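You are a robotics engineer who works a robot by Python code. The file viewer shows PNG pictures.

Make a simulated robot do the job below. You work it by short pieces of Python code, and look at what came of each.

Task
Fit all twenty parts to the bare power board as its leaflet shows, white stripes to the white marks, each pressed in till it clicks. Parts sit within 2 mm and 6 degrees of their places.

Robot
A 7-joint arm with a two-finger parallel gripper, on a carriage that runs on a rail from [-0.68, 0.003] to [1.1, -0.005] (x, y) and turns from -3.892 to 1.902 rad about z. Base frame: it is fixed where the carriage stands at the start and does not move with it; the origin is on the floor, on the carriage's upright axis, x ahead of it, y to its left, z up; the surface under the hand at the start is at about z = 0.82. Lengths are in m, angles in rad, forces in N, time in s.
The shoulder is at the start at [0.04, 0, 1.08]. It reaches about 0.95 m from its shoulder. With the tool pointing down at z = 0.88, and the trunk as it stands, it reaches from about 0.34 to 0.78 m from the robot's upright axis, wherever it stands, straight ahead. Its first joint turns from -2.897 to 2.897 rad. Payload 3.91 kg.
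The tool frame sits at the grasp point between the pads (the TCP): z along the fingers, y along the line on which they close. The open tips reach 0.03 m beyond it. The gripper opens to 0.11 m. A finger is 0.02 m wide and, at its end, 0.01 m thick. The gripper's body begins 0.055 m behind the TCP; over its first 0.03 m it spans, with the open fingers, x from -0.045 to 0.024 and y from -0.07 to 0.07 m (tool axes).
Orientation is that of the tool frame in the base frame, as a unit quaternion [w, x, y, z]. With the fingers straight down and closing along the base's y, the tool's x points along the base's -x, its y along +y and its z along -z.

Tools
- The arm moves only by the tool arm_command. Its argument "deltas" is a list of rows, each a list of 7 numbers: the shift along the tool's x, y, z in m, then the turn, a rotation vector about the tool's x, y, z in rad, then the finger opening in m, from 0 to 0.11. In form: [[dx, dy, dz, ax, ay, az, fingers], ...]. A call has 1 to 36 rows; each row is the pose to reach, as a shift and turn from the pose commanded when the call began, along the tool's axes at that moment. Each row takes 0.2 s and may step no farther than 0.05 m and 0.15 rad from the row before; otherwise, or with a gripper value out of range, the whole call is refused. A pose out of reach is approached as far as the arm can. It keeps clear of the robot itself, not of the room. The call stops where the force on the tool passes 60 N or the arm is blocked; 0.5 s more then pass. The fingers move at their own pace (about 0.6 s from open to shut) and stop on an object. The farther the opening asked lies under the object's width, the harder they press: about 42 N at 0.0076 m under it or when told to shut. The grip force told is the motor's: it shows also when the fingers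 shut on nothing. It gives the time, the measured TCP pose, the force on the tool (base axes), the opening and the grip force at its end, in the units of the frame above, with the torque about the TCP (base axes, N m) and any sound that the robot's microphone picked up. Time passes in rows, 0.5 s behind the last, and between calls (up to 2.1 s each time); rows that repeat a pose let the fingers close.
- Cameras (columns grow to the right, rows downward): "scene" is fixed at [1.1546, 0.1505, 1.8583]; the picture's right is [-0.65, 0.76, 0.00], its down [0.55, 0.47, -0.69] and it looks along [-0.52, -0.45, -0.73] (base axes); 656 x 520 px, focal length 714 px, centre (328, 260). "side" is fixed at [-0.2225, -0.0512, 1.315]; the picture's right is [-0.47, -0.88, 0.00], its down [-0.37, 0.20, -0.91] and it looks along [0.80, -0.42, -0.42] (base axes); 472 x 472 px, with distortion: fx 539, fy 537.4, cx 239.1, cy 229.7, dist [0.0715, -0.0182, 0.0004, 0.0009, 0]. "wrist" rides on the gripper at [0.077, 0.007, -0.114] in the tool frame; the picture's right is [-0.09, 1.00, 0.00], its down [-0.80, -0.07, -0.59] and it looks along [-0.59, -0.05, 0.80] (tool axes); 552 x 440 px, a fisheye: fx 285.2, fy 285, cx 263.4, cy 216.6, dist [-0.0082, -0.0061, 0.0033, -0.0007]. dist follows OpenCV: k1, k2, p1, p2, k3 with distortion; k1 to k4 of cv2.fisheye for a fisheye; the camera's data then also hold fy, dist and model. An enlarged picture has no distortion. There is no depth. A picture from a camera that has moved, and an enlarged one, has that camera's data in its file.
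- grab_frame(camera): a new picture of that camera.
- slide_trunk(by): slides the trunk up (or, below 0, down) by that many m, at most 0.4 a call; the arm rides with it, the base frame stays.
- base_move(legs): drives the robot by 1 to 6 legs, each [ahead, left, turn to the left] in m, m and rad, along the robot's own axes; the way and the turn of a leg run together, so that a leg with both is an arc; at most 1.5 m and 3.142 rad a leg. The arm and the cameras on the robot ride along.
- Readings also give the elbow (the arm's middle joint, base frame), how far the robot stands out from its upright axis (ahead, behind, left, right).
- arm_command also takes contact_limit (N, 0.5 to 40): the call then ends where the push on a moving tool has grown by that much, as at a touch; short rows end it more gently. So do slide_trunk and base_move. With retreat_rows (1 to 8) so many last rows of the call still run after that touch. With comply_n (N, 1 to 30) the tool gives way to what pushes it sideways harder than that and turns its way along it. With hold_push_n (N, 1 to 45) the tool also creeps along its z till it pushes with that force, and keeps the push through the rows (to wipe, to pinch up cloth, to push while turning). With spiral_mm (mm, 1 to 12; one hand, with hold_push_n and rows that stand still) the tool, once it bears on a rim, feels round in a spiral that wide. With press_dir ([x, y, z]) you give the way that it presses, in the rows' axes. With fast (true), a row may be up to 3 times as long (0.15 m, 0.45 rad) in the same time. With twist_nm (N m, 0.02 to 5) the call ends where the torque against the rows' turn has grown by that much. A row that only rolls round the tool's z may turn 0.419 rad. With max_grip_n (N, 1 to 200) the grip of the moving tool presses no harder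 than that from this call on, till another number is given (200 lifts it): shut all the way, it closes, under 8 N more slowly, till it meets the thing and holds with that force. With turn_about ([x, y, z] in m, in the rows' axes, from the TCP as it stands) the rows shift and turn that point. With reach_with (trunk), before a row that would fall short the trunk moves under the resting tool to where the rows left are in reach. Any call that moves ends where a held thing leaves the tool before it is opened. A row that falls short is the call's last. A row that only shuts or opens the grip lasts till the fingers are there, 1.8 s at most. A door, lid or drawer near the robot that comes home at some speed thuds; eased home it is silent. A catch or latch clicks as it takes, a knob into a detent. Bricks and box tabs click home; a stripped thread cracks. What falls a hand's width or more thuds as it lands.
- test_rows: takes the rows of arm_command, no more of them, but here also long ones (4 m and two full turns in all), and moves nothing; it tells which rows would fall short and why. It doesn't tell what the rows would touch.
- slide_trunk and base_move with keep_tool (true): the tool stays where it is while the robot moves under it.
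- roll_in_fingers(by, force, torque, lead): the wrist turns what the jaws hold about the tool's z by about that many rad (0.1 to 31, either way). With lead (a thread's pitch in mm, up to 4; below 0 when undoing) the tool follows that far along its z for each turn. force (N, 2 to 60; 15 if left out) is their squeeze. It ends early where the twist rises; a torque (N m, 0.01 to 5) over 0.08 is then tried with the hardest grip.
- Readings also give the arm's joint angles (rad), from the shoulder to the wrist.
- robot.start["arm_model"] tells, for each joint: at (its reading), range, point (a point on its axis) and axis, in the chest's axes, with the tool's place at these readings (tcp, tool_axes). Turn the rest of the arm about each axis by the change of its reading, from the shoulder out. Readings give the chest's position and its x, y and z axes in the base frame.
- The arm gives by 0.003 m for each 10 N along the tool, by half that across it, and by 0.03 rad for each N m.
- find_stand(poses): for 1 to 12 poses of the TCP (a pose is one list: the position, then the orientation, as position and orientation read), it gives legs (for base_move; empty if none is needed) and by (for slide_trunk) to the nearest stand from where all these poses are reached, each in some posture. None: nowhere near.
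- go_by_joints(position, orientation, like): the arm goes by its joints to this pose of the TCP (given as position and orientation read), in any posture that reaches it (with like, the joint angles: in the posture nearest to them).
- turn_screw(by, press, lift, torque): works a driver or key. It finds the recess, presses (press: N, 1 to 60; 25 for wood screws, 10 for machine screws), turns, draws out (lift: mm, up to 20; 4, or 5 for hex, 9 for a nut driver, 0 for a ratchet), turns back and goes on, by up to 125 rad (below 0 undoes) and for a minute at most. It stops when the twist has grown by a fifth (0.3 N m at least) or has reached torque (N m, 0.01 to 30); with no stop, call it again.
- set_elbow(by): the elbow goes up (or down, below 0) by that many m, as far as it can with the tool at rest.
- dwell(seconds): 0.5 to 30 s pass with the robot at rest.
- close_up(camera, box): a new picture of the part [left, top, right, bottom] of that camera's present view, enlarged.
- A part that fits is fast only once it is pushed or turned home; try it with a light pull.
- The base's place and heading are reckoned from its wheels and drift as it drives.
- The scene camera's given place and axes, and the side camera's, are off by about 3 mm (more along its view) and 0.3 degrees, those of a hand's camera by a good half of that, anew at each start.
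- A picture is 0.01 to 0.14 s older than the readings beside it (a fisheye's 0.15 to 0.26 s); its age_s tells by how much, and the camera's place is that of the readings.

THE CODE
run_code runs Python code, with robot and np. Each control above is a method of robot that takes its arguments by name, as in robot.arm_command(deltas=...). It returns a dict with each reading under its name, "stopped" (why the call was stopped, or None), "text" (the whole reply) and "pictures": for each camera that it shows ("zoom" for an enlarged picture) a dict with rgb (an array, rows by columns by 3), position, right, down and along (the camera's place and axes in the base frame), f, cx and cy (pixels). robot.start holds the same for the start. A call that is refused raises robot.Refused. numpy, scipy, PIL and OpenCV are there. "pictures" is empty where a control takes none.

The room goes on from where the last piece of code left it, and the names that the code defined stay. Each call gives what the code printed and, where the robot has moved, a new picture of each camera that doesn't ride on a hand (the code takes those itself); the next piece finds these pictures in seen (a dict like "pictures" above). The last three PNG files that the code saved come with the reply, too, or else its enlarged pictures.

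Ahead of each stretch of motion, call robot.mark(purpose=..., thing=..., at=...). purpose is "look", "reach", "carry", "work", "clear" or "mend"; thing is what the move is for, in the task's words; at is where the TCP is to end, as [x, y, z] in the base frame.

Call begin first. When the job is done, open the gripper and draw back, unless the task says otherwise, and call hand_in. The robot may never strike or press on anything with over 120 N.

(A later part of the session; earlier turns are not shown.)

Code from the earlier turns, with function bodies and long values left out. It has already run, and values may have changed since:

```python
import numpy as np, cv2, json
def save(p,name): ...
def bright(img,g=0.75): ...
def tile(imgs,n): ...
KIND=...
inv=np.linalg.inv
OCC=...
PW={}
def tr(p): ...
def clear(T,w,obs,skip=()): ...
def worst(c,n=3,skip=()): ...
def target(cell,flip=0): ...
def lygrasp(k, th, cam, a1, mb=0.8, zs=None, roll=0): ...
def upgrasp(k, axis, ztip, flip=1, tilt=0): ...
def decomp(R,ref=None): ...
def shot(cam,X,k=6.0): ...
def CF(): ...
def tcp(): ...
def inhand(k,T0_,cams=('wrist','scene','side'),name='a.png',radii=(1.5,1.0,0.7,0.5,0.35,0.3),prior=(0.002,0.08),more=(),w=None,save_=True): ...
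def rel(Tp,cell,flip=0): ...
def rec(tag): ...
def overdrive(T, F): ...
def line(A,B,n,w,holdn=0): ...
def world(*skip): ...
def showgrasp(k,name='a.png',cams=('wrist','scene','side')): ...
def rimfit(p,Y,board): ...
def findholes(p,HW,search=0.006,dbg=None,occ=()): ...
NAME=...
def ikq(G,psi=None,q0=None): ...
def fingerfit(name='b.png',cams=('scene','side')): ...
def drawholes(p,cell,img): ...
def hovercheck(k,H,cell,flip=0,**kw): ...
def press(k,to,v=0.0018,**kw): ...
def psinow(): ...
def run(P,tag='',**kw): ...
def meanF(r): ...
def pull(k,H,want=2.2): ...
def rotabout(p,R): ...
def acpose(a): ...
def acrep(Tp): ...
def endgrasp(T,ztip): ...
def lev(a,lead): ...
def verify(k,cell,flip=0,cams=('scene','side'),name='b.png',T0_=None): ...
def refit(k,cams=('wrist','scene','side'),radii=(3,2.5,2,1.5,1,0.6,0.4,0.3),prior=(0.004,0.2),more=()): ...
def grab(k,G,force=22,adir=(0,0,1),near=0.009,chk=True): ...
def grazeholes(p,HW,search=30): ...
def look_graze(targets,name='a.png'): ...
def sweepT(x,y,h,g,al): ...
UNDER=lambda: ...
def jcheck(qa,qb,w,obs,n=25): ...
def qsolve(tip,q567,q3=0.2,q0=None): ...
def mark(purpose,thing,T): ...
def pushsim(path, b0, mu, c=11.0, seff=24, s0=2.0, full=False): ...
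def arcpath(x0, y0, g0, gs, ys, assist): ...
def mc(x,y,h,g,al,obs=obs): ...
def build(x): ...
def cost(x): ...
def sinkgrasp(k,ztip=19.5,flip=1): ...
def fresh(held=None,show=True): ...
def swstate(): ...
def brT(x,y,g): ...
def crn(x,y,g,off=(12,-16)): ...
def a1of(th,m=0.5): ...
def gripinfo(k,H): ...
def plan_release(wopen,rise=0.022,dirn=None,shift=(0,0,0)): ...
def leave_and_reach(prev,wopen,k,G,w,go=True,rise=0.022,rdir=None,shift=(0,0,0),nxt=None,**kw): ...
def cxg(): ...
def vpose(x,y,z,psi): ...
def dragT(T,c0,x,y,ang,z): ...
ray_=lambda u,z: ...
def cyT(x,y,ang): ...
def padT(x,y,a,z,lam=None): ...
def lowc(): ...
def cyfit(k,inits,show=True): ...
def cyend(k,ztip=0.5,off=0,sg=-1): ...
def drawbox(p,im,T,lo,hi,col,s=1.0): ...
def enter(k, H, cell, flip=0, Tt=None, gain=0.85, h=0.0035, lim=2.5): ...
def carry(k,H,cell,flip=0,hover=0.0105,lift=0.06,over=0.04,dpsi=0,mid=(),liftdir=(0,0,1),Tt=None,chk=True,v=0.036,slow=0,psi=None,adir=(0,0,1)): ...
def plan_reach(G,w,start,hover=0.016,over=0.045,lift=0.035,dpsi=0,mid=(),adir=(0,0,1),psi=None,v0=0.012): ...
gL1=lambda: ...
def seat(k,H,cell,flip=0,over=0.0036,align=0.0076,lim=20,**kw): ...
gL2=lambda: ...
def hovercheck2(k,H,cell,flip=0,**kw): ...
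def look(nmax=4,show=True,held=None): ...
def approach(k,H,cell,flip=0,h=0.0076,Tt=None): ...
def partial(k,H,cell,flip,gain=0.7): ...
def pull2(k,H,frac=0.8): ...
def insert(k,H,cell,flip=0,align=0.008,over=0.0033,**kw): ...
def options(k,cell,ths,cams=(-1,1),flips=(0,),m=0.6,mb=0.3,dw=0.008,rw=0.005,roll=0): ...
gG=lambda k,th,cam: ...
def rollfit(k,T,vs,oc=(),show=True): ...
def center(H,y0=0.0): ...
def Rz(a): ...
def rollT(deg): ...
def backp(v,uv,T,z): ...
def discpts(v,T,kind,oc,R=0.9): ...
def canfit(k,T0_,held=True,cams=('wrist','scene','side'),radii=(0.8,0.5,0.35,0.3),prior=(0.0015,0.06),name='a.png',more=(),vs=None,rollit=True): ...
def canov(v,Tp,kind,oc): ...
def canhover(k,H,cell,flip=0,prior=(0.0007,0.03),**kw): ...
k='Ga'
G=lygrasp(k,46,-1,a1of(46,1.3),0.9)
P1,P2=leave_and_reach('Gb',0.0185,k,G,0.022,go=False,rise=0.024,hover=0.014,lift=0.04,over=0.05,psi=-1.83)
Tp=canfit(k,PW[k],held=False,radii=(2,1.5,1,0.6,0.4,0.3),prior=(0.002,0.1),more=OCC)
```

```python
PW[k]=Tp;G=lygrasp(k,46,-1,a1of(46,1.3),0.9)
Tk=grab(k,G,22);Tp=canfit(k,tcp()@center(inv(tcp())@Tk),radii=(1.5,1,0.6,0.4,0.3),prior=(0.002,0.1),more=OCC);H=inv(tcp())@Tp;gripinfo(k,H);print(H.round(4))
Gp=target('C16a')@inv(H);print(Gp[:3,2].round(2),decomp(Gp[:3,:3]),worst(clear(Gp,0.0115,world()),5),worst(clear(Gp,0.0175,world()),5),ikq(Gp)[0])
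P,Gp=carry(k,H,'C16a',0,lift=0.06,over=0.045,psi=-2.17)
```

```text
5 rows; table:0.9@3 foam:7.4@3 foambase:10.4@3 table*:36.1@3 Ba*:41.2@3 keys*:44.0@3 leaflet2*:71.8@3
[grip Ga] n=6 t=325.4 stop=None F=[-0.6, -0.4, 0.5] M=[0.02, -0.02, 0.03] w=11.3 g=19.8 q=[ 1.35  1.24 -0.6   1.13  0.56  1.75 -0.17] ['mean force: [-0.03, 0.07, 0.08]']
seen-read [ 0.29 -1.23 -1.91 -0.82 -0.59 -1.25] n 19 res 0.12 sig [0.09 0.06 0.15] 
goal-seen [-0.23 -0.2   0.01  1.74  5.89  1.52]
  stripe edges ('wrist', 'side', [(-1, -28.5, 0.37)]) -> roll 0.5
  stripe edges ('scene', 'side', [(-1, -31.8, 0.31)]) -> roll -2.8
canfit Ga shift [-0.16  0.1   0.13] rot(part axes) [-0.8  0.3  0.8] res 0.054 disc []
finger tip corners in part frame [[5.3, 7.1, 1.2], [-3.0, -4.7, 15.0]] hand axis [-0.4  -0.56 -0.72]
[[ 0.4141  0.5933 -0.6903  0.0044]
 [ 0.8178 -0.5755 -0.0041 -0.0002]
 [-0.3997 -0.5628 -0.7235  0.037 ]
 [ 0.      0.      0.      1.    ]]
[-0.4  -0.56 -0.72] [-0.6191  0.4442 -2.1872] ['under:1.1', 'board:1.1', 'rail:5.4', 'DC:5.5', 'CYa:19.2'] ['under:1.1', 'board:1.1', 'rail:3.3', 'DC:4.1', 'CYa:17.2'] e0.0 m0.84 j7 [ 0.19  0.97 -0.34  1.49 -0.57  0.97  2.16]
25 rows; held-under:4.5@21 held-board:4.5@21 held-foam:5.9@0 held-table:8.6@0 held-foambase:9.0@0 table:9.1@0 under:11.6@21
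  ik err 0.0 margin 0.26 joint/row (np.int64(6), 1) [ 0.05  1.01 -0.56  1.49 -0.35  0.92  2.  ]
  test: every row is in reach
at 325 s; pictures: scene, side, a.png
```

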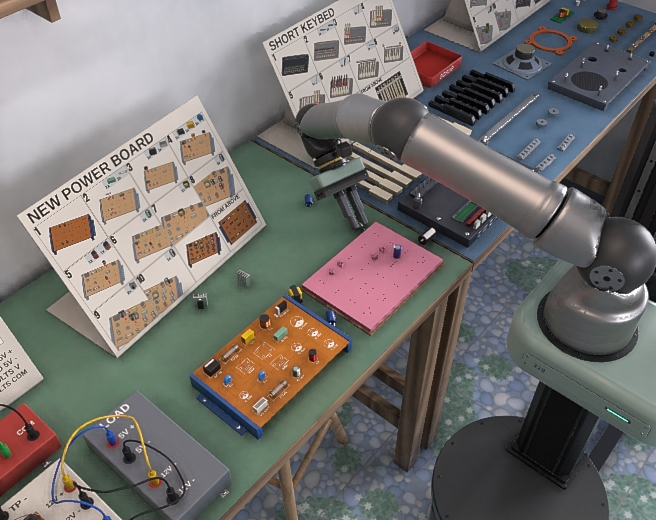

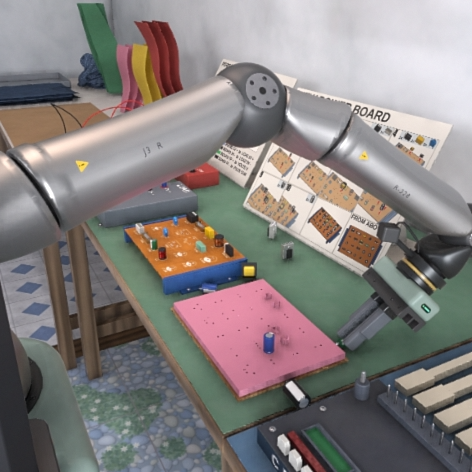

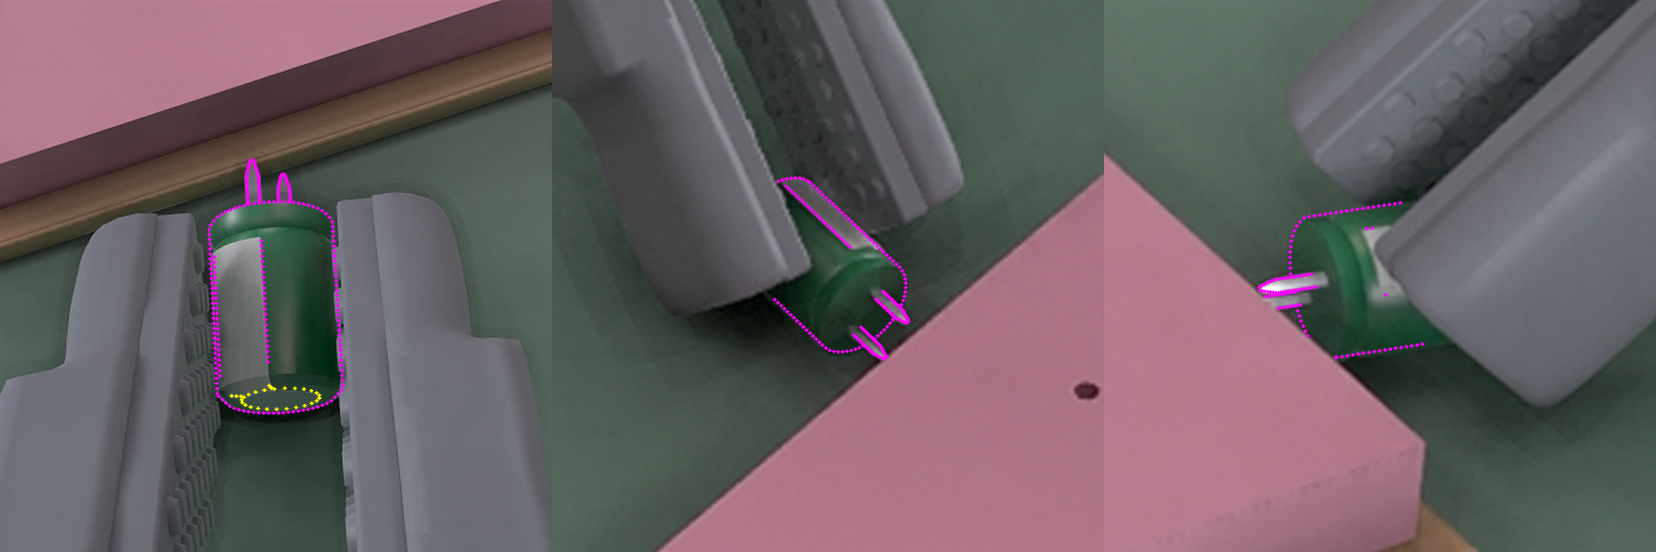

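```python
mark('carry',NAME[KIND[k]],Gp);r=run(P,'carry Ga')
H1=canhover(k,H,'C16a');gripinfo(k,H1)
```

```text
[carry Ga] n=25 t=330.5 stop=None F=[0.5, 0.0, -0.4] M=[-0.03, 0.01, 0.02] w=11.2 g=19.4 q=[-0.25  1.34 -1.18  1.5   0.47  0.95  1.43] ['mean force: [-0.01, -0.41, 0.5]']
seen-read [ 0.28 -2.48 -0.85 -1.07 -1.27  0.25] n 14 res 0.14 sig [0.13 0.06 0.3 ] 
goal-seen [ 0.48 -1.25  0.78 -4.02 -1.93 -6.27]
part in place frame: mm [-0.43  1.29  9.67] deg [0.2 0.1 0.4]
canfit Ga shift [-0.34 -0.55 -0.22] rot(part axes) [-0.6  0.4  1. ] res 0.046 disc [('side', 15, np.float64(0.7))]
part in place frame: mm [-0.76  0.74  9.46] deg [-0.3  0.5  1.3]
pin tips off holes [array([-0.76,  0.7 ,  3.47]), array([-0.88,  0.7 ,  3.44])]
finger tip corners in part frame [[5.7, 7.6, 1.5], [-2.9, -4.3, 15.1]] hand axis [-0.4  -0.55 -0.73]
at 331 s; pictures: scene, side, a.png
```

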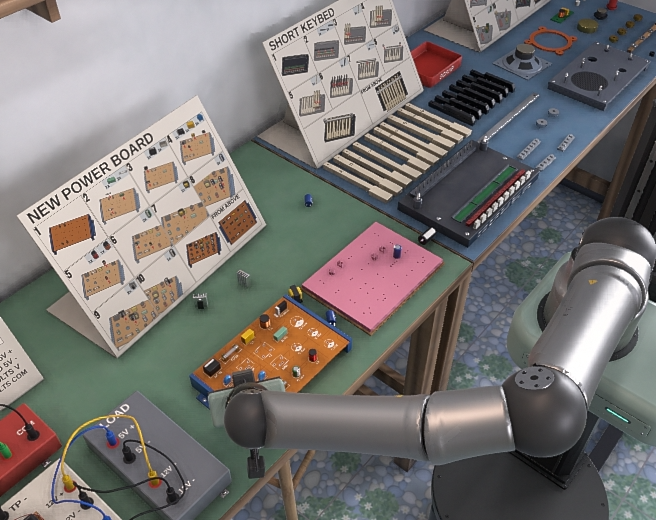

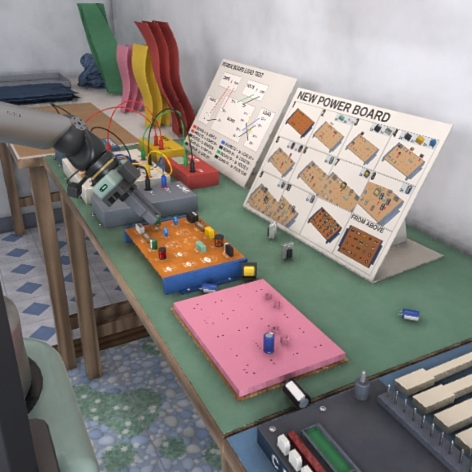

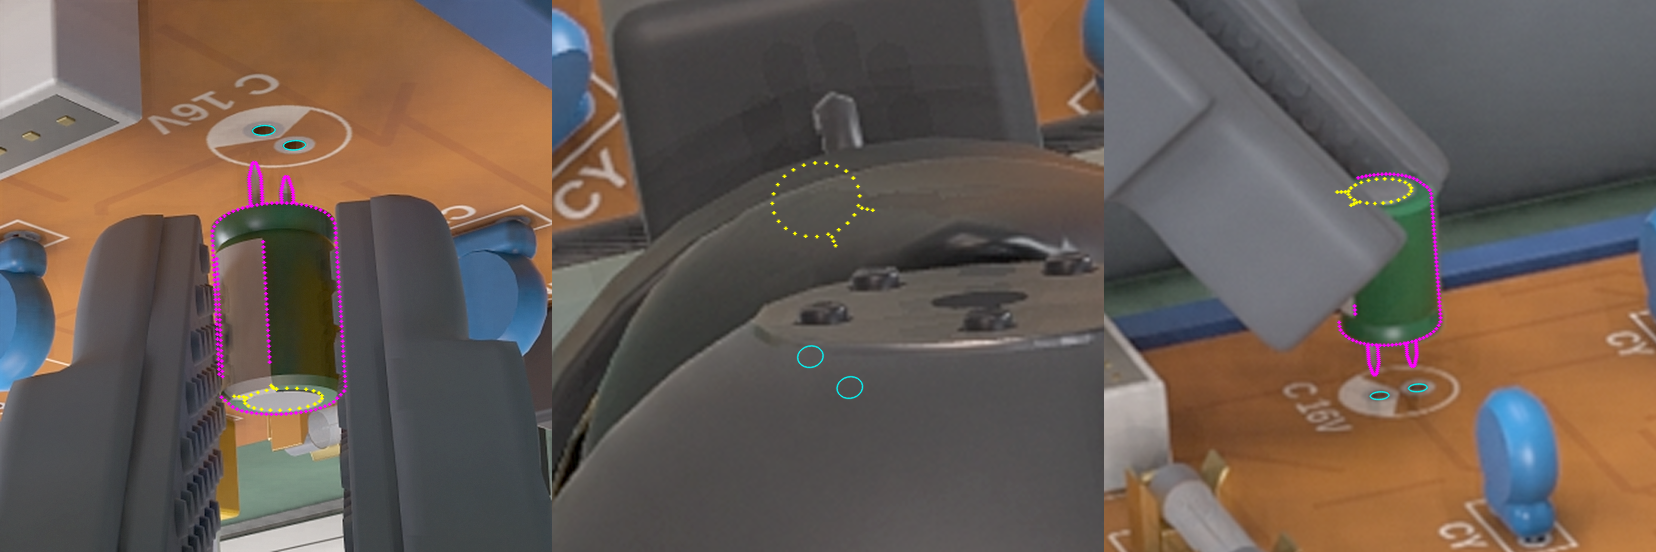

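```python
H=H1;ok=seat(k,H,'C16a',0,over=0.0032,align=0.0074,Tt=partial(k,H,'C16a',0,0.85))
```

```text
[insert Ga] n=11 t=332.9 stop=None F=[-0.6, -0.5, 6.6] M=[-0.12, 0.11, 0.01] w=11.2 g=18.9 q=[-0.24  1.35 -1.17  1.48  0.48  0.96  1.46] ['mean force: [0.04, -0.34, 6.6]', 'heard: snap']
6.6 N -> ease off 2.3 mm
[ease Ga] n=4 t=333.8 stop=None F=[-0.8, -1.7, 3.8] M=[-0.13, 0.1, 0.02] w=11.2 g=19.5 q=[-0.24  1.35 -1.17  1.48  0.48  0.96  1.46] []
seen-read [ 0.11 -1.15 -0.63 -0.26  0.57  1.58] n 10 res 0.16 sig [0.25 0.13 0.42] 
goal-seen [-0.43 -0.29 -0.87  4.38 -2.23 -3.2 ]
part in place frame: mm [0.3  0.22 0.07] deg [-0.3  0.1  0.2]
SEATED
at 334 s; pictures: scene, side, a.png
```

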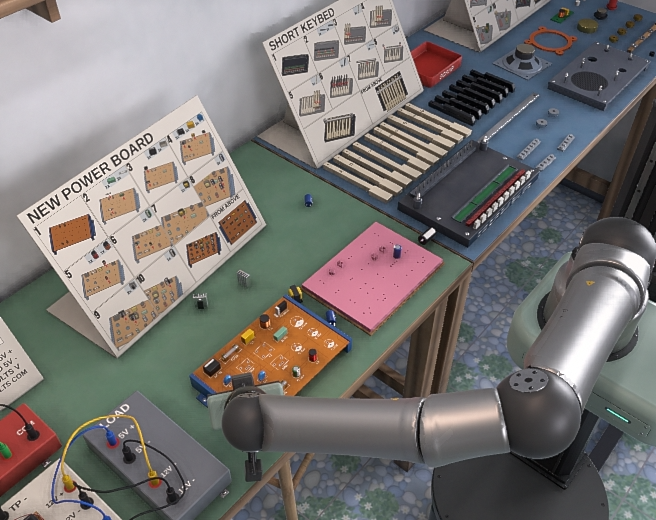

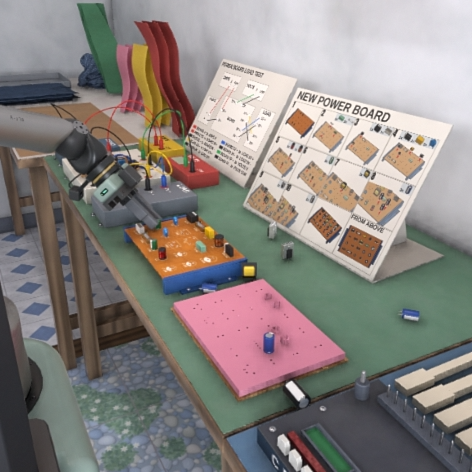

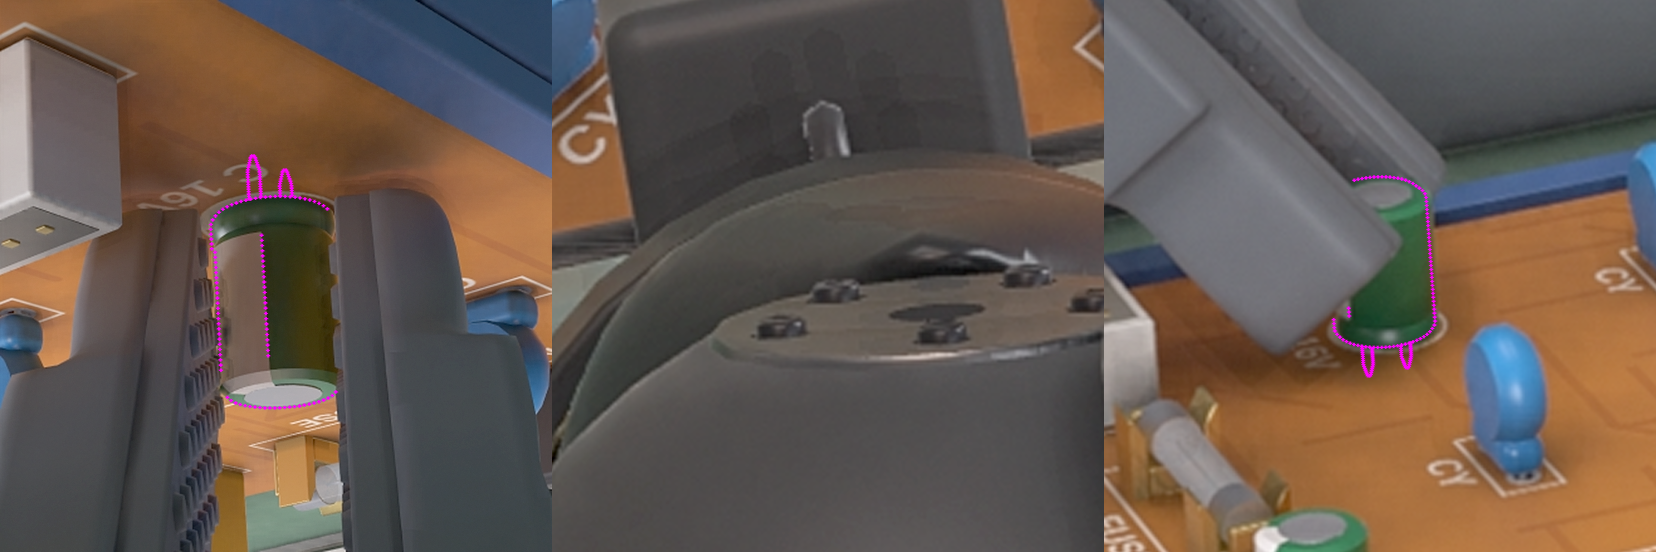

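```python
k='T1'; print(PW[k].round(4))
refit(k,cams=('scene','side'),radii=(1.5,1,0.6,0.4,0.3))
ims=[bright(shot(c,X,kk)['rgb']) for c,X,kk in(('scene',target('T1')[:3,3],6),('side',target('T1')[:3,3],6))]
z=robot.close_up(camera='scene',box=[190,175,290,265])['pictures']['zoom']['rgb']
z2=robot.close_up(camera='side',box=[325,215,395,285])['pictures']['zoom']['rgb']
save(tile([z,z2],2),'b.png');save(tile(ims,2),'c.png')
```

```text
[[ 0.459  -0.8884  0.0028  0.5172]
 [ 0.8883  0.459   0.0153 -0.4644]
 [-0.0149 -0.0046  0.9999  0.8271]
 [ 0.      0.      0.      1.    ]]
refit T1 [0.35 0.16 0.01] [ 0.7 -0.3 -0.2] 0.036
at 334 s; pictures: a.png, b.png, c.png
```

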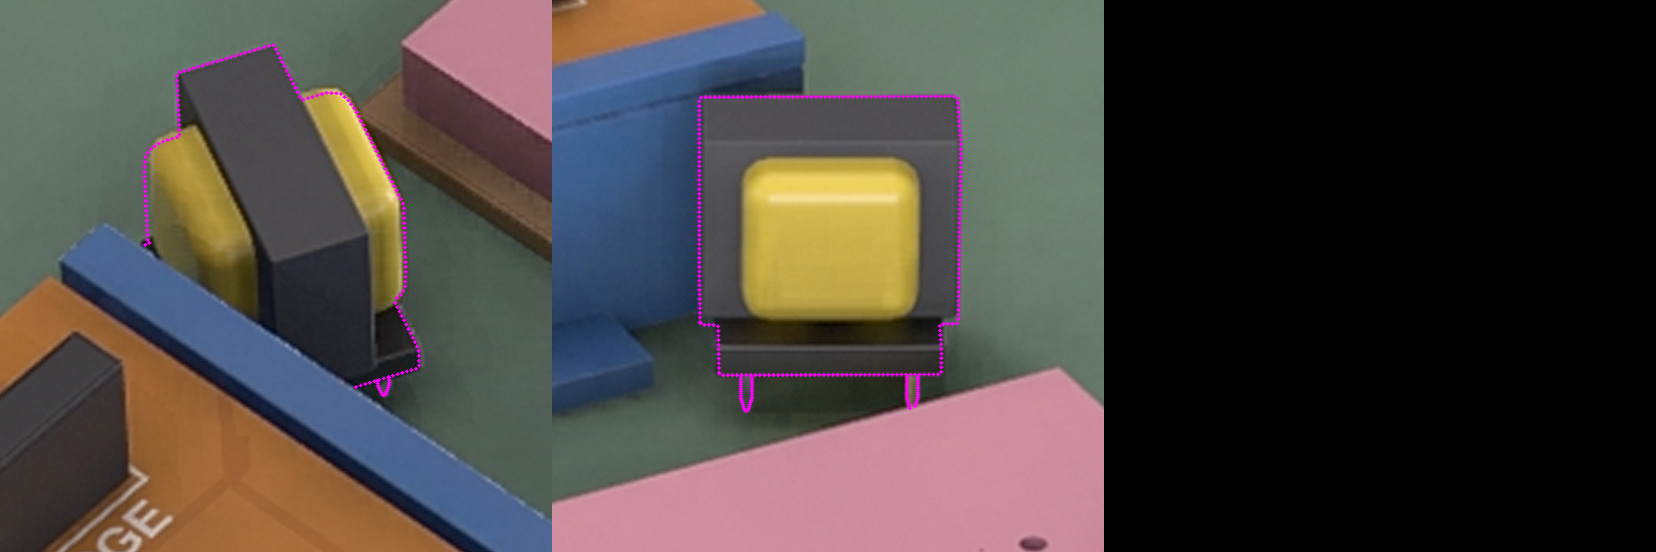

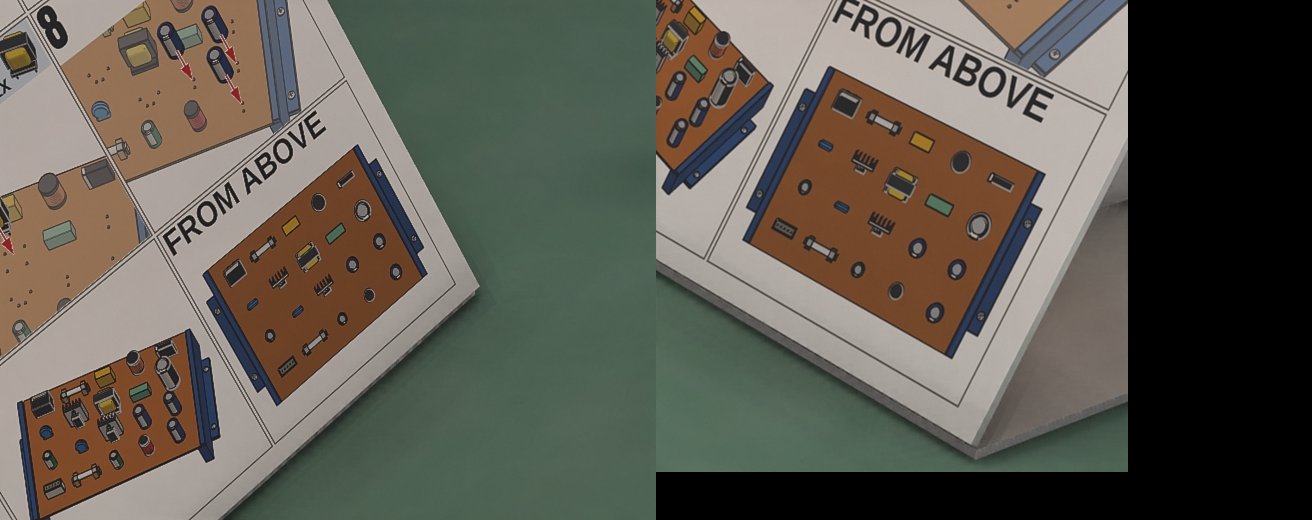

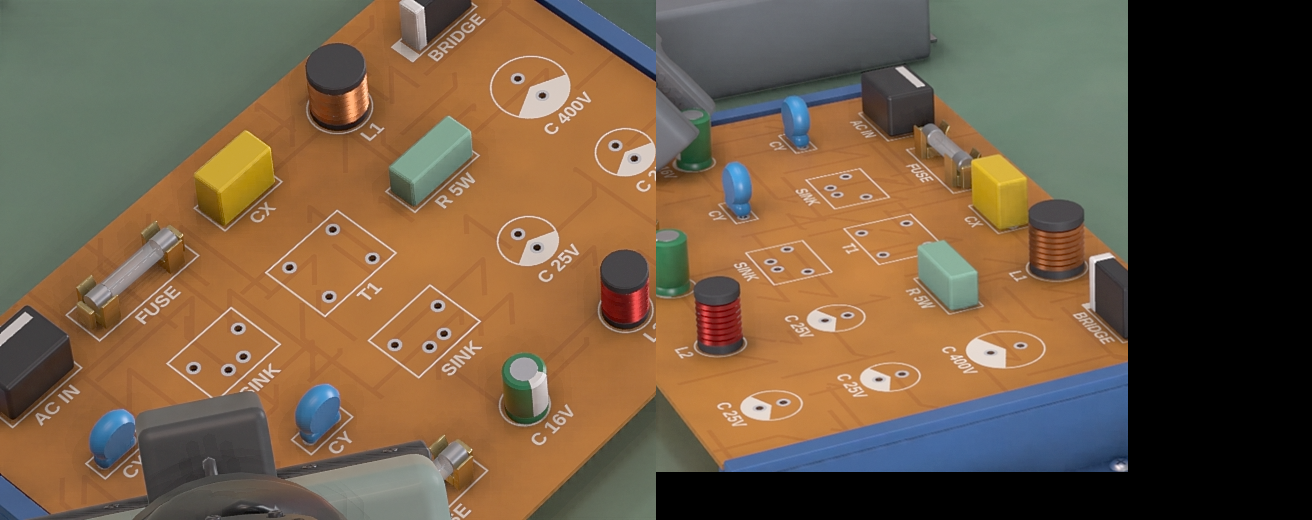

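```python
print([(o[0],) for o in world()])
for axis,w in((0,0.028),(1,0.023)):
  for ztip in(10,14,17,19):
    for fl in(1,-1):
        G=upgrasp(k,axis,ztip,fl)
        print(axis,ztip,fl,'psi %.2f'%decomp(G[:3,:3])[2],worst(clear(G,w+0.006,world(k)),3),worst(clear(G,w,world(k)),1),ikq(G)[0][:12],end=' | ')
        for f in(0,1):
            Gp=target('T1',f)@inv(PW[k])@G;print('f',f,'psi %.2f'%decomp(Gp[:3,:3])[2],worst(clear(Gp,w+0.006,world(k)),1,skip=('board','under')),ikq(Gp)[0][:12],end=' ')
        print()
```

```text
[('table',), ('foam',), ('foambase',), ('board',), ('rail',), ('rail',), ('foot',), ('foot',), ('leaflet',), ('leaflet2',), ('wall',), ('keybed',), ('keypost',), ('keypost',), ('keypins',), ('keytop',), ('keys',), ('load',), ('plugs',), ('under',), ('fclip',), ('fclip',), ('fclip',), ('fclip',), ('clip',), ('clip',), ('clip',), ('clip',), ('clip',), ('clip',), ('clip',), ('clip',), ('clip',), ('clip',), ('clip',), ('clip',), ('clip',), ('clip',), ('clip',), ('clip',), ('fclip',), ('fclip',), ('fclip',), ('fclip',), ('fclip',), ('fclip',), ('fclip',), ('fclip',), ('fclip',), ('fclip',), ('fclip',), ('fclip',), ('fclip',), ('fclip',), ('fclip',), ('fclip',), ('R',), ('R',), ('R',), ('DC',), ('DC',), ('DC',), ('CX',), ('CX',), ('CX',), ('CYa',), ('CYa',), ('CYa',), ('CYa',), ('L1',), ('L1',), ('L1',), ('L2',), ('L2',), ('L2',), ('Gb',), ('Gb',), ('Gb',), ('Ba',), ('Ba',), ('Ba',), ('Ga',), ('Ga',), ('Ga',), ('CYb',), ('CYb',), ('CYb',), ('CYb',), ('Bb',), ('Bb',), ('Bb',), ('Bc',), ('Bc',), ('Bc',), ('K',), ('K',), ('K',), ('AC',), ('AC',), ('AC',), ('AC',), ('T1',), ('T1',), ('T1',), ('T1',), ('T1',), ('T1',), ('T1',), ('Sa',), ('Sa',), ('Sa',), ('Sa',), ('Sa',), ('Sa',), ('Sb',), ('Sb',), ('Sb',), ('Sb',), ('Sb',), ('Sb',), ('Fa',), ('Fb',), ('BR',),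 ('BR',), ('BR',), ('BR',), ('BR',)]
0 10 1 psi -0.48 ['rail:-3.8', 'board:1.8', 'under:1.8'] ['rail:-2.8'] e0.0 m0.75 j | f 0 psi -1.58 ['R:1.6'] e0.0 m0.88 j f 1 psi 1.57 ['R:1.6'] e0.0 m0.81 j 
0 10 -1 psi 2.66 ['rail:-3.8', 'board:1.8', 'under:1.8'] ['rail:-2.8'] e0.0 m0.09 j | f 0 psi 1.57 ['R:1.6'] e0.0 m0.80 j f 1 psi -1.58 ['R:1.6'] e0.0 m0.88 j 
0 14 1 psi -0.48 ['rail:-3.8', 'board:1.8', 'under:1.8'] ['rail:-2.8'] e0.0 m0.75 j | f 0 psi -1.58 ['R:2.7'] e0.0 m0.88 j f 1 psi 1.57 ['R:2.8'] e0.0 m0.81 j 
0 14 -1 psi 2.66 ['rail:-3.8', 'board:1.8', 'under:1.8'] ['rail:-2.8'] e0.0 m0.09 j | f 0 psi 1.57 ['R:2.7'] e0.0 m0.80 j f 1 psi -1.58 ['R:2.8'] e0.0 m0.88 j 
0 17 1 psi -0.48 ['rail:-3.8', 'board:1.8', 'under:1.8'] ['rail:-2.8'] e0.0 m0.75 j | f 0 psi -1.58 ['R:5.4'] e0.0 m0.88 j f 1 psi 1.57 ['R:5.5'] e0.0 m0.81 j 
0 17 -1 psi 2.66 ['rail:-3.8', 'board:1.8', 'under:1.8'] ['rail:-2.8'] e0.0 m0.09 j | f 0 psi 1.57 ['R:5.4'] e0.0 m0.80 j f 1 psi -1.58 ['R:5.5'] e0.0 m0.88 j 
0 19 1 psi -0.48 ['rail:-3.8', 'board:1.8', 'under:1.8'] ['rail:-2.8'] e0.0 m0.75 j | f 0 psi -1.58 ['R:7.3'] e0.0 m0.88 j f 1 psi 1.57 ['R:7.4'] e0.0 m0.80 j 
0 19 -1 psi 2.66 ['rail:-3.8', 'board:1.8', 'under:1.8'] ['rail:-2.8'] e0.0 m0.09 j | f 0 psi 1.57 ['R:7.3'] e0.0 m0.80 j f 1 psi -1.58 ['R:7.4'] e0.0 m0.88 j 
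1 10 1 psi 1.09 ['rail:-4.0', 'under:-0.4', 'board:-0.4'] ['rail:-3.8'] e0.0 m0.75 j | f 0 psi -0.00 ['CX:6.6'] e0.0 m0.88 j f 1 psi 3.14 ['CX:6.7'] e39.5 m0.00  
1 10 -1 psi -2.05 ['rail:-4.0', 'under:-0.4', 'board:-0.4'] ['rail:-3.8'] e0.0 m0.75 j | f 0 psi 3.14 ['CX:6.6'] e41.0 m0.00  f 1 psi -0.00 ['CX:6.7'] e0.0 m0.88 j 
1 14 1 psi 1.09 ['rail:-4.0', 'under:-1.1', 'board:-0.6'] ['rail:-3.8'] e0.0 m0.75 j | f 0 psi -0.00 ['CX:6.6'] e0.0 m0.88 j f 1 psi 3.14 ['CX:6.8'] e39.7 m0.00  
1 14 -1 psi -2.05 ['rail:-4.0', 'under:-1.1', 'board:-0.6'] ['rail:-3.8'] e0.0 m0.75 j | f 0 psi 3.14 ['CX:6.6'] e41.1 m0.00  f 1 psi -0.00 ['CX:6.8'] e0.0 m0.88 j 
1 17 1 psi 1.09 ['rail:-4.0', 'under:-0.7', 'board:-0.2'] ['rail:-3.8'] e0.0 m0.75 j | f 0 psi -0.00 ['CX:6.6'] e0.0 m0.88 j f 1 psi 3.14 ['CX:6.8'] e39.7 m0.00  
1 17 -1 psi -2.05 ['rail:-4.0', 'under:-0.7', 'board:-0.2'] ['rail:-3.8'] e0.0 m0.75 j | f 0 psi 3.14 ['CX:6.6'] e41.1 m0.00  f 1 psi -0.00 ['CX:6.8'] e0.0 m0.88 j 
1 19 1 psi 1.09 ['rail:-4.0', 'under:-1.1', 'board:-0.6'] ['rail:-3.8'] e0.0 m0.75 j | f 0 psi -0.00 ['CX:6.9'] e0.0 m0.88 j f 1 psi 3.14 ['CX:7.1'] e39.8 m0.00  
1 19 -1 psi -2.05 ['rail:-4.0', 'under:-1.1', 'board:-0.6'] ['rail:-3.8'] e0.0 m0.75 j | f 0 psi 3.14 ['CX:6.9'] e41.2 m0.00  f 1 psi -0.00 ['CX:7.1'] e0.0 m0.88 j
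at 334 s; pictures: none, as the robot has not moved
```

```python
print([(np.round(inv(o[2])[:3,3]*1000,1),np.round(np.array(o[3])*1000,1)) for o in world() if o[0] in('rail','foot')])
def tgrasp(off,ztip=14.5):
    G=upgrasp('T1',0,ztip,1);return G@tr((off/1000,0,0))
for off in(6,7,7.5,8):
    G=tgrasp(off);Gp=target('T1',0)@inv(PW[k])@G
    print(off,[worst(clear(G,w,world(k)),2) for w in(0.028,0.033,0.035)],worst(clear(Gp,0.034,world(k)),2))
G=tgrasp(7.5)
P1,P2=leave_and_reach('Ga',0.017,k,G,0.034,go=False,rise=0.024,hover=0.018,lift=0.035,over=0.04,psi=-0.48)
```

```text
[(array([ 539.6, -391.8,  837. ]), array([ 4. , 81.5, 16.1])), (array([ 771.6, -392.9,  837. ]), array([ 4. , 81.5, 16.1])), (array([ 529.6, -390.7,  823.2]), array([ 6. , 55.5,  2.3])), (array([ 781.6, -392. ,  823.2]), array([ 6. , 55.5,  2.3]))]
6 [['rail:2.6', 'board:8.6'], ['rail:1.4', 'board:7.4'], ['rail:0.9', 'board:6.9']] ['R:3.1', 'under:14.4']
7 [['rail:3.4', 'foam:9.0'], ['rail:2.3', 'board:8.3'], ['rail:1.8', 'board:7.8']] ['R:3.1', 'under:14.4']
7.5 [['rail:3.9', 'foam:8.7'], ['rail:2.7', 'foam:8.6'], ['rail:2.3', 'board:8.3']] ['R:3.1', 'under:14.4']
8 [['rail:4.3', 'foam:8.4'], ['rail:3.2', 'foam:8.3'], ['rail:2.7', 'foam:8.3']] ['R:3.1', 'under:14.4']
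29 rows; under:0.5@0 board:0.5@0 rail:3.1@0 DC:3.6@0 T1:7.6@25 CYa:17.6@0 CYb:20.3@0
  ik err 0.0 margin 0.71 joint/row (np.int64(4), 18) [ 1.16  0.66  0.04  1.84 -0.05  0.65 -0.61]
  test: every row is in reach
24 rows; rail:7.0@20 T1:7.6@20 under:12.2@20 board:12.2@20 BR:25.3@19 foam:25.4@20 foot:34.2@20
at 334 s; pictures: scene, side
```

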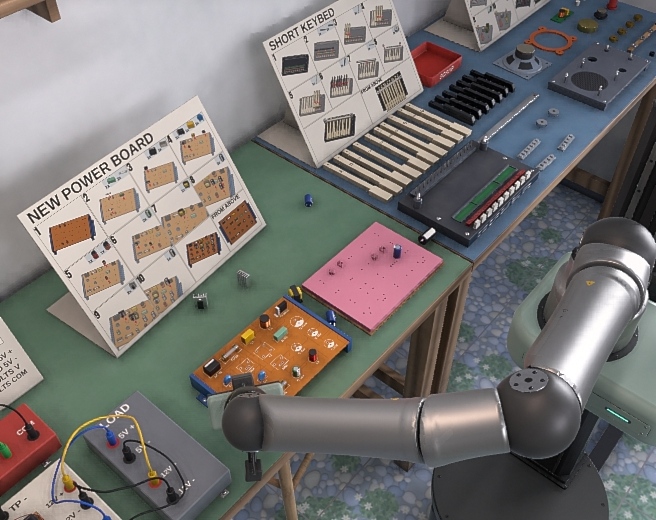

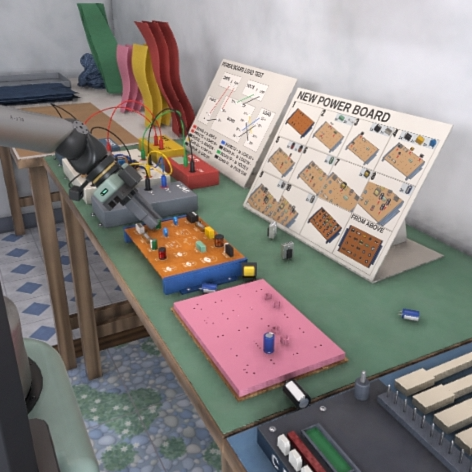

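```python
G=tgrasp(6.5)
leave_and_reach('Ga',0.017,k,G,0.0335,go=True,rise=0.024,hover=0.016,lift=0.035,over=0.04,psi=-0.48)
Tv,_=verify('Ga','C16a',0)
refit(k,radii=(1.5,1,0.6,0.4,0.3))
```

```text
29 rows; under:0.5@0 board:0.5@0 rail:3.1@0 DC:3.6@0 T1:5.7@25 CYa:17.6@0 CYb:20.3@0
  ik err 0.0 margin 0.72 joint/row (np.int64(4), 18) [ 1.16  0.66  0.05  1.84 -0.05  0.64 -0.61]
  test: every row is in reach
24 rows; rail:4.9@20 T1:5.7@20 under:10.3@20 board:10.3@20 foam:23.7@20 BR:24.4@18 foot:32.2@20
[release] n=5 t=335.5 stop=None F=[0.5, -0.3, 0.4] M=[-0.02, 0.0, -0.01] w=17.3 g=0.1 q=[-0.25  1.33 -1.21  1.48  0.48  0.99  1.43] []
[to T1] n=24 t=340.4 stop=None F=[-0.3, -0.3, -0.1] M=[0.01, -0.03, 0.04] w=33.3 g=0.0 q=[ 0.85  0.69 -0.36  1.84  0.37  0.68 -0.95] ['mean force: [-0.04, -0.03, 0.42]']
seen-read [ 0.3  -1.35 -2.04 -0.79 -0.5   1.24] n 11 res 0.09 sig [0.09 0.06 0.14] 
goal-seen [ 0.6   0.25 -0.04 -2.04  2.58  5.89]
part in place frame: mm [0.15 0.11 0.  ] deg [ 0.1 -0.2  0.4]
refit T1 [-0.11 -0.04 -0.05] [ 0.3  0.6 -0.2] 0.035
at 340 s; pictures: scene, side, b.png, a.png
```

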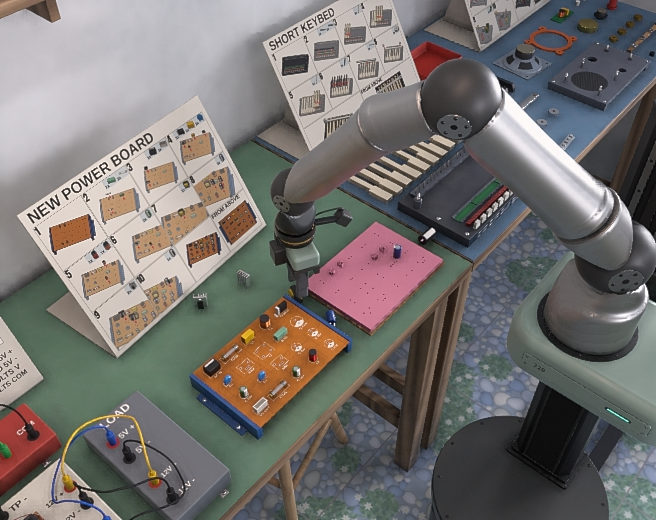

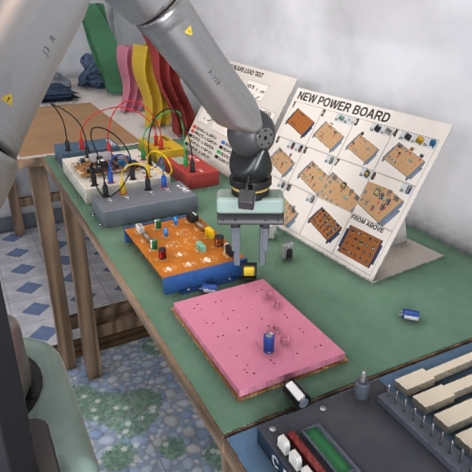

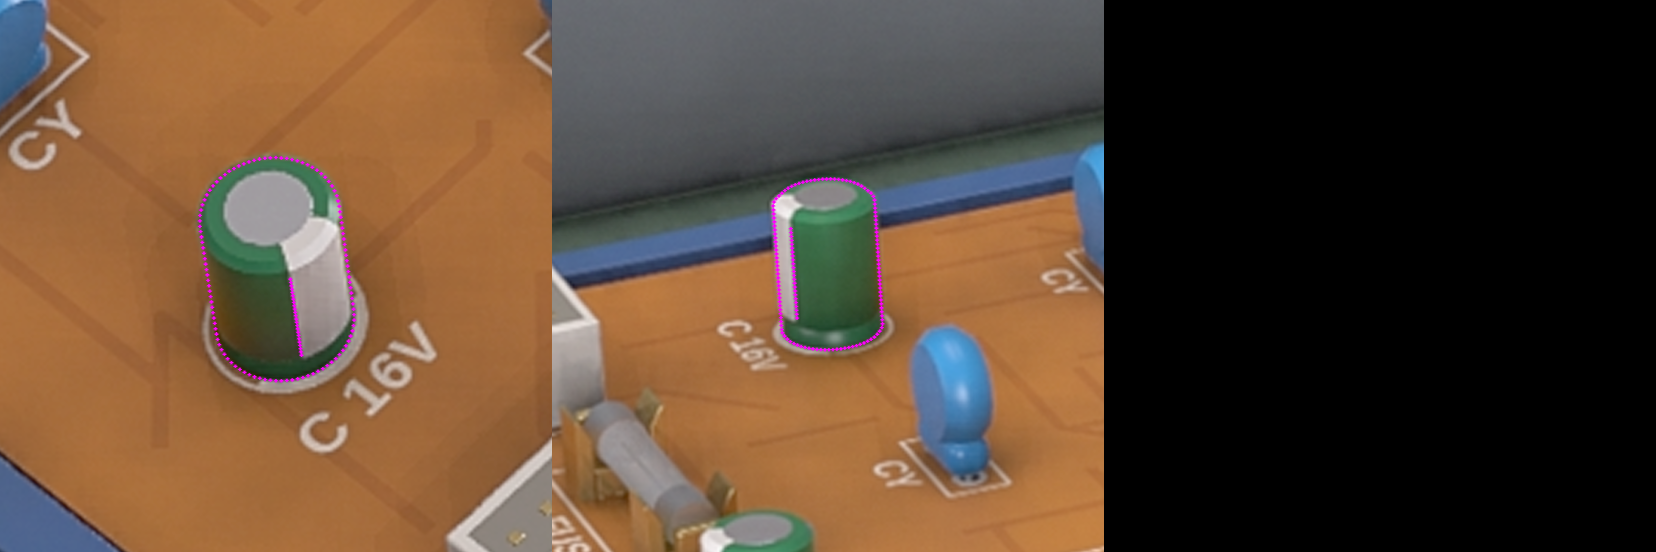

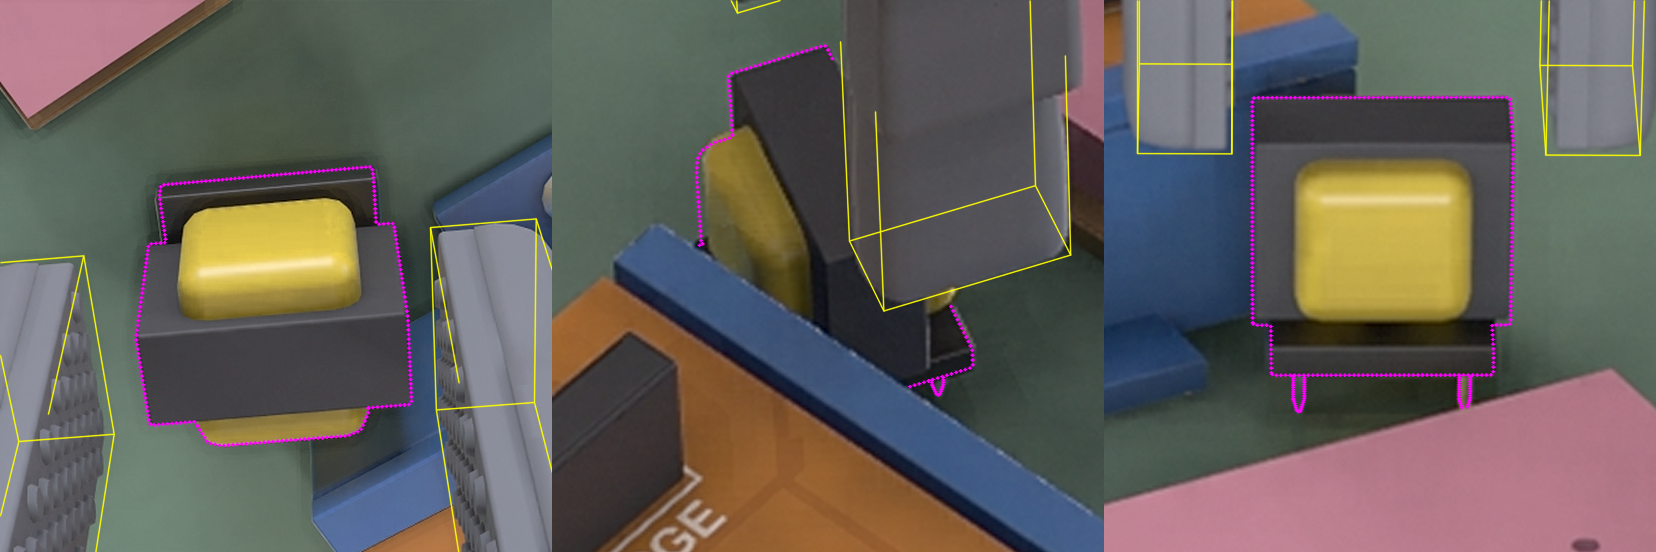

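```python
G=tgrasp(6.5);Tk=grab(k,G,36);Tp=inhand(k,Tk);H=inv(tcp())@Tp;gripinfo(k,H)
P,Gp=carry(k,H,'T1',0,lift=0.075,over=0.04,psi=-1.58)
```

```text
5 rows; rail:1.8@2 board:7.8@2 under:7.8@2 foam:9.1@3 foot:16.2@3 foambase:17.1@3 table:20.6@3
[grip T1] n=6 t=342.3 stop=None F=[-1.1, 0.1, 0.9] M=[0.01, 0.03, -0.02] w=26.7 g=33.3 q=[ 0.85  0.72 -0.35  1.84  0.38  0.64 -0.95] ['mean force: [-0.08, 0.23, 0.11]']
seen-read [ 0.87 -0.78 -1.62 -0.65 -0.67 -1.75] n 9 res 0.28 sig [0.07 0.05 0.13] 
goal-seen [-0.09 -0.54  0.34  3.79 -3.5   1.97]
fit T1 shift [ 1.75 -0.55  0.29] rot(part axes, deg) [-6.9 -1.   0.9] res 0.047
finger tip corners in part frame [[0.5, 16.8, 15.9], [0.2, -3.0, 13.6]] hand axis [-0.02  0.11 -0.99]
20 rows; held-rail:1.1@0 rail:3.3@0 held-under:4.5@16 held-board:4.5@16 held-table:7.9@0 board:9.3@0 under:9.3@0
  ik err 0.0 margin 0.73 joint/row (np.int64(4), 0) [ 0.68  0.76 -0.27  1.61  0.3   0.91  0.5 ]
  test: every row is in reach
at 342 s; pictures: scene, side, a.png
```

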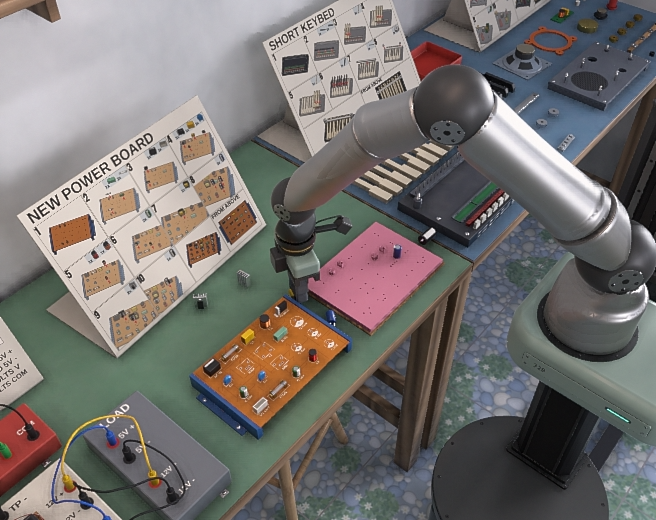

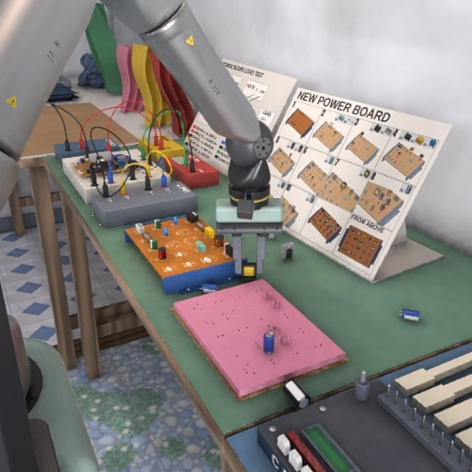

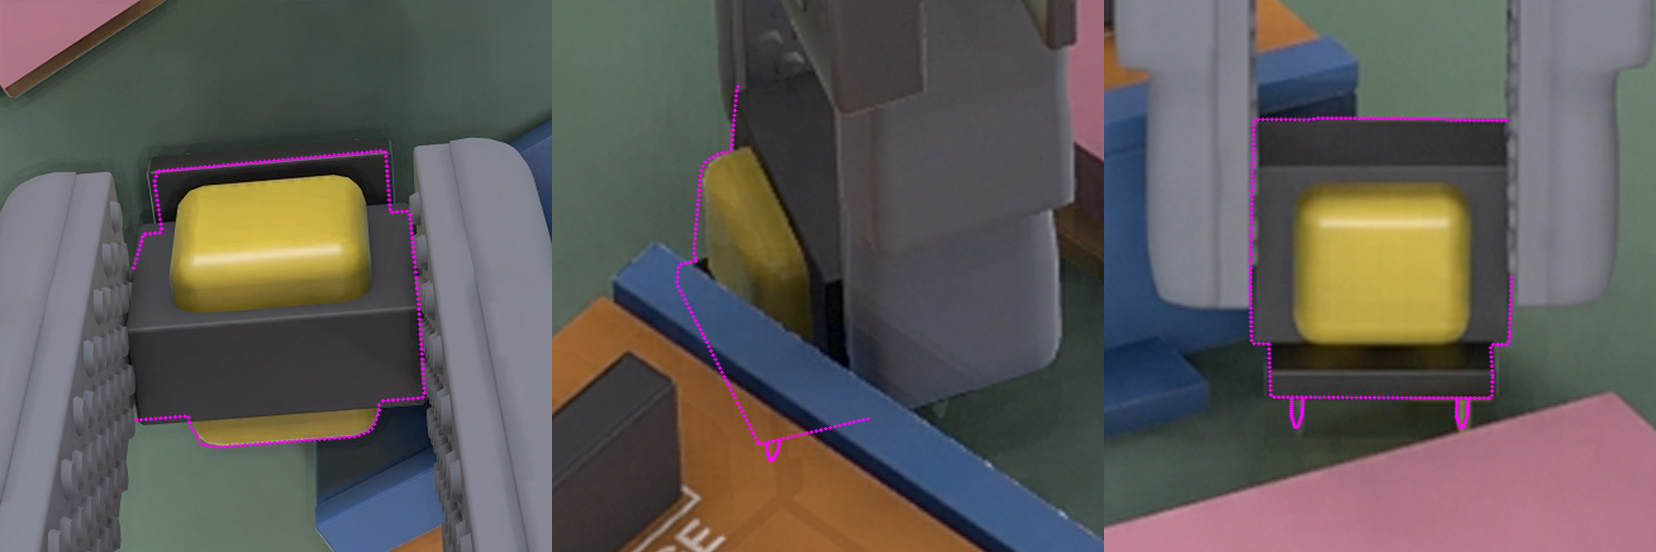

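```python
Tp=inhand(k,Tk,radii=(0.7,0.5,0.35,0.3),prior=(0.001,0.02),more=OCC);H=inv(tcp())@Tp;gripinfo(k,H)
P,Gp=carry(k,H,'T1',0,lift=0.075,over=0.04,psi=-1.58,liftdir=(-0.08,0,1))
```

```text
fit T1 shift [0.15 0.3  0.22] rot(part axes, deg) [-0.5 -1.   0.7] res 0.042
finger tip corners in part frame [[0.5, 16.7, 14.0], [0.2, -3.3, 13.9]] hand axis [-0.02  0.   -1.  ]
20 rows; held-rail:3.3@0 rail:4.0@0 held-under:4.5@16 held-board:4.5@16 held-table:8.6@0 under:10.0@0 board:10.0@0
  ik err 0.0 margin 0.72 joint/row (np.int64(4), 1) [ 0.61  0.73 -0.3   1.69  0.26  0.78  0.55]
  test: every row is in reach
at 342 s; pictures: scene, side, a.png
```

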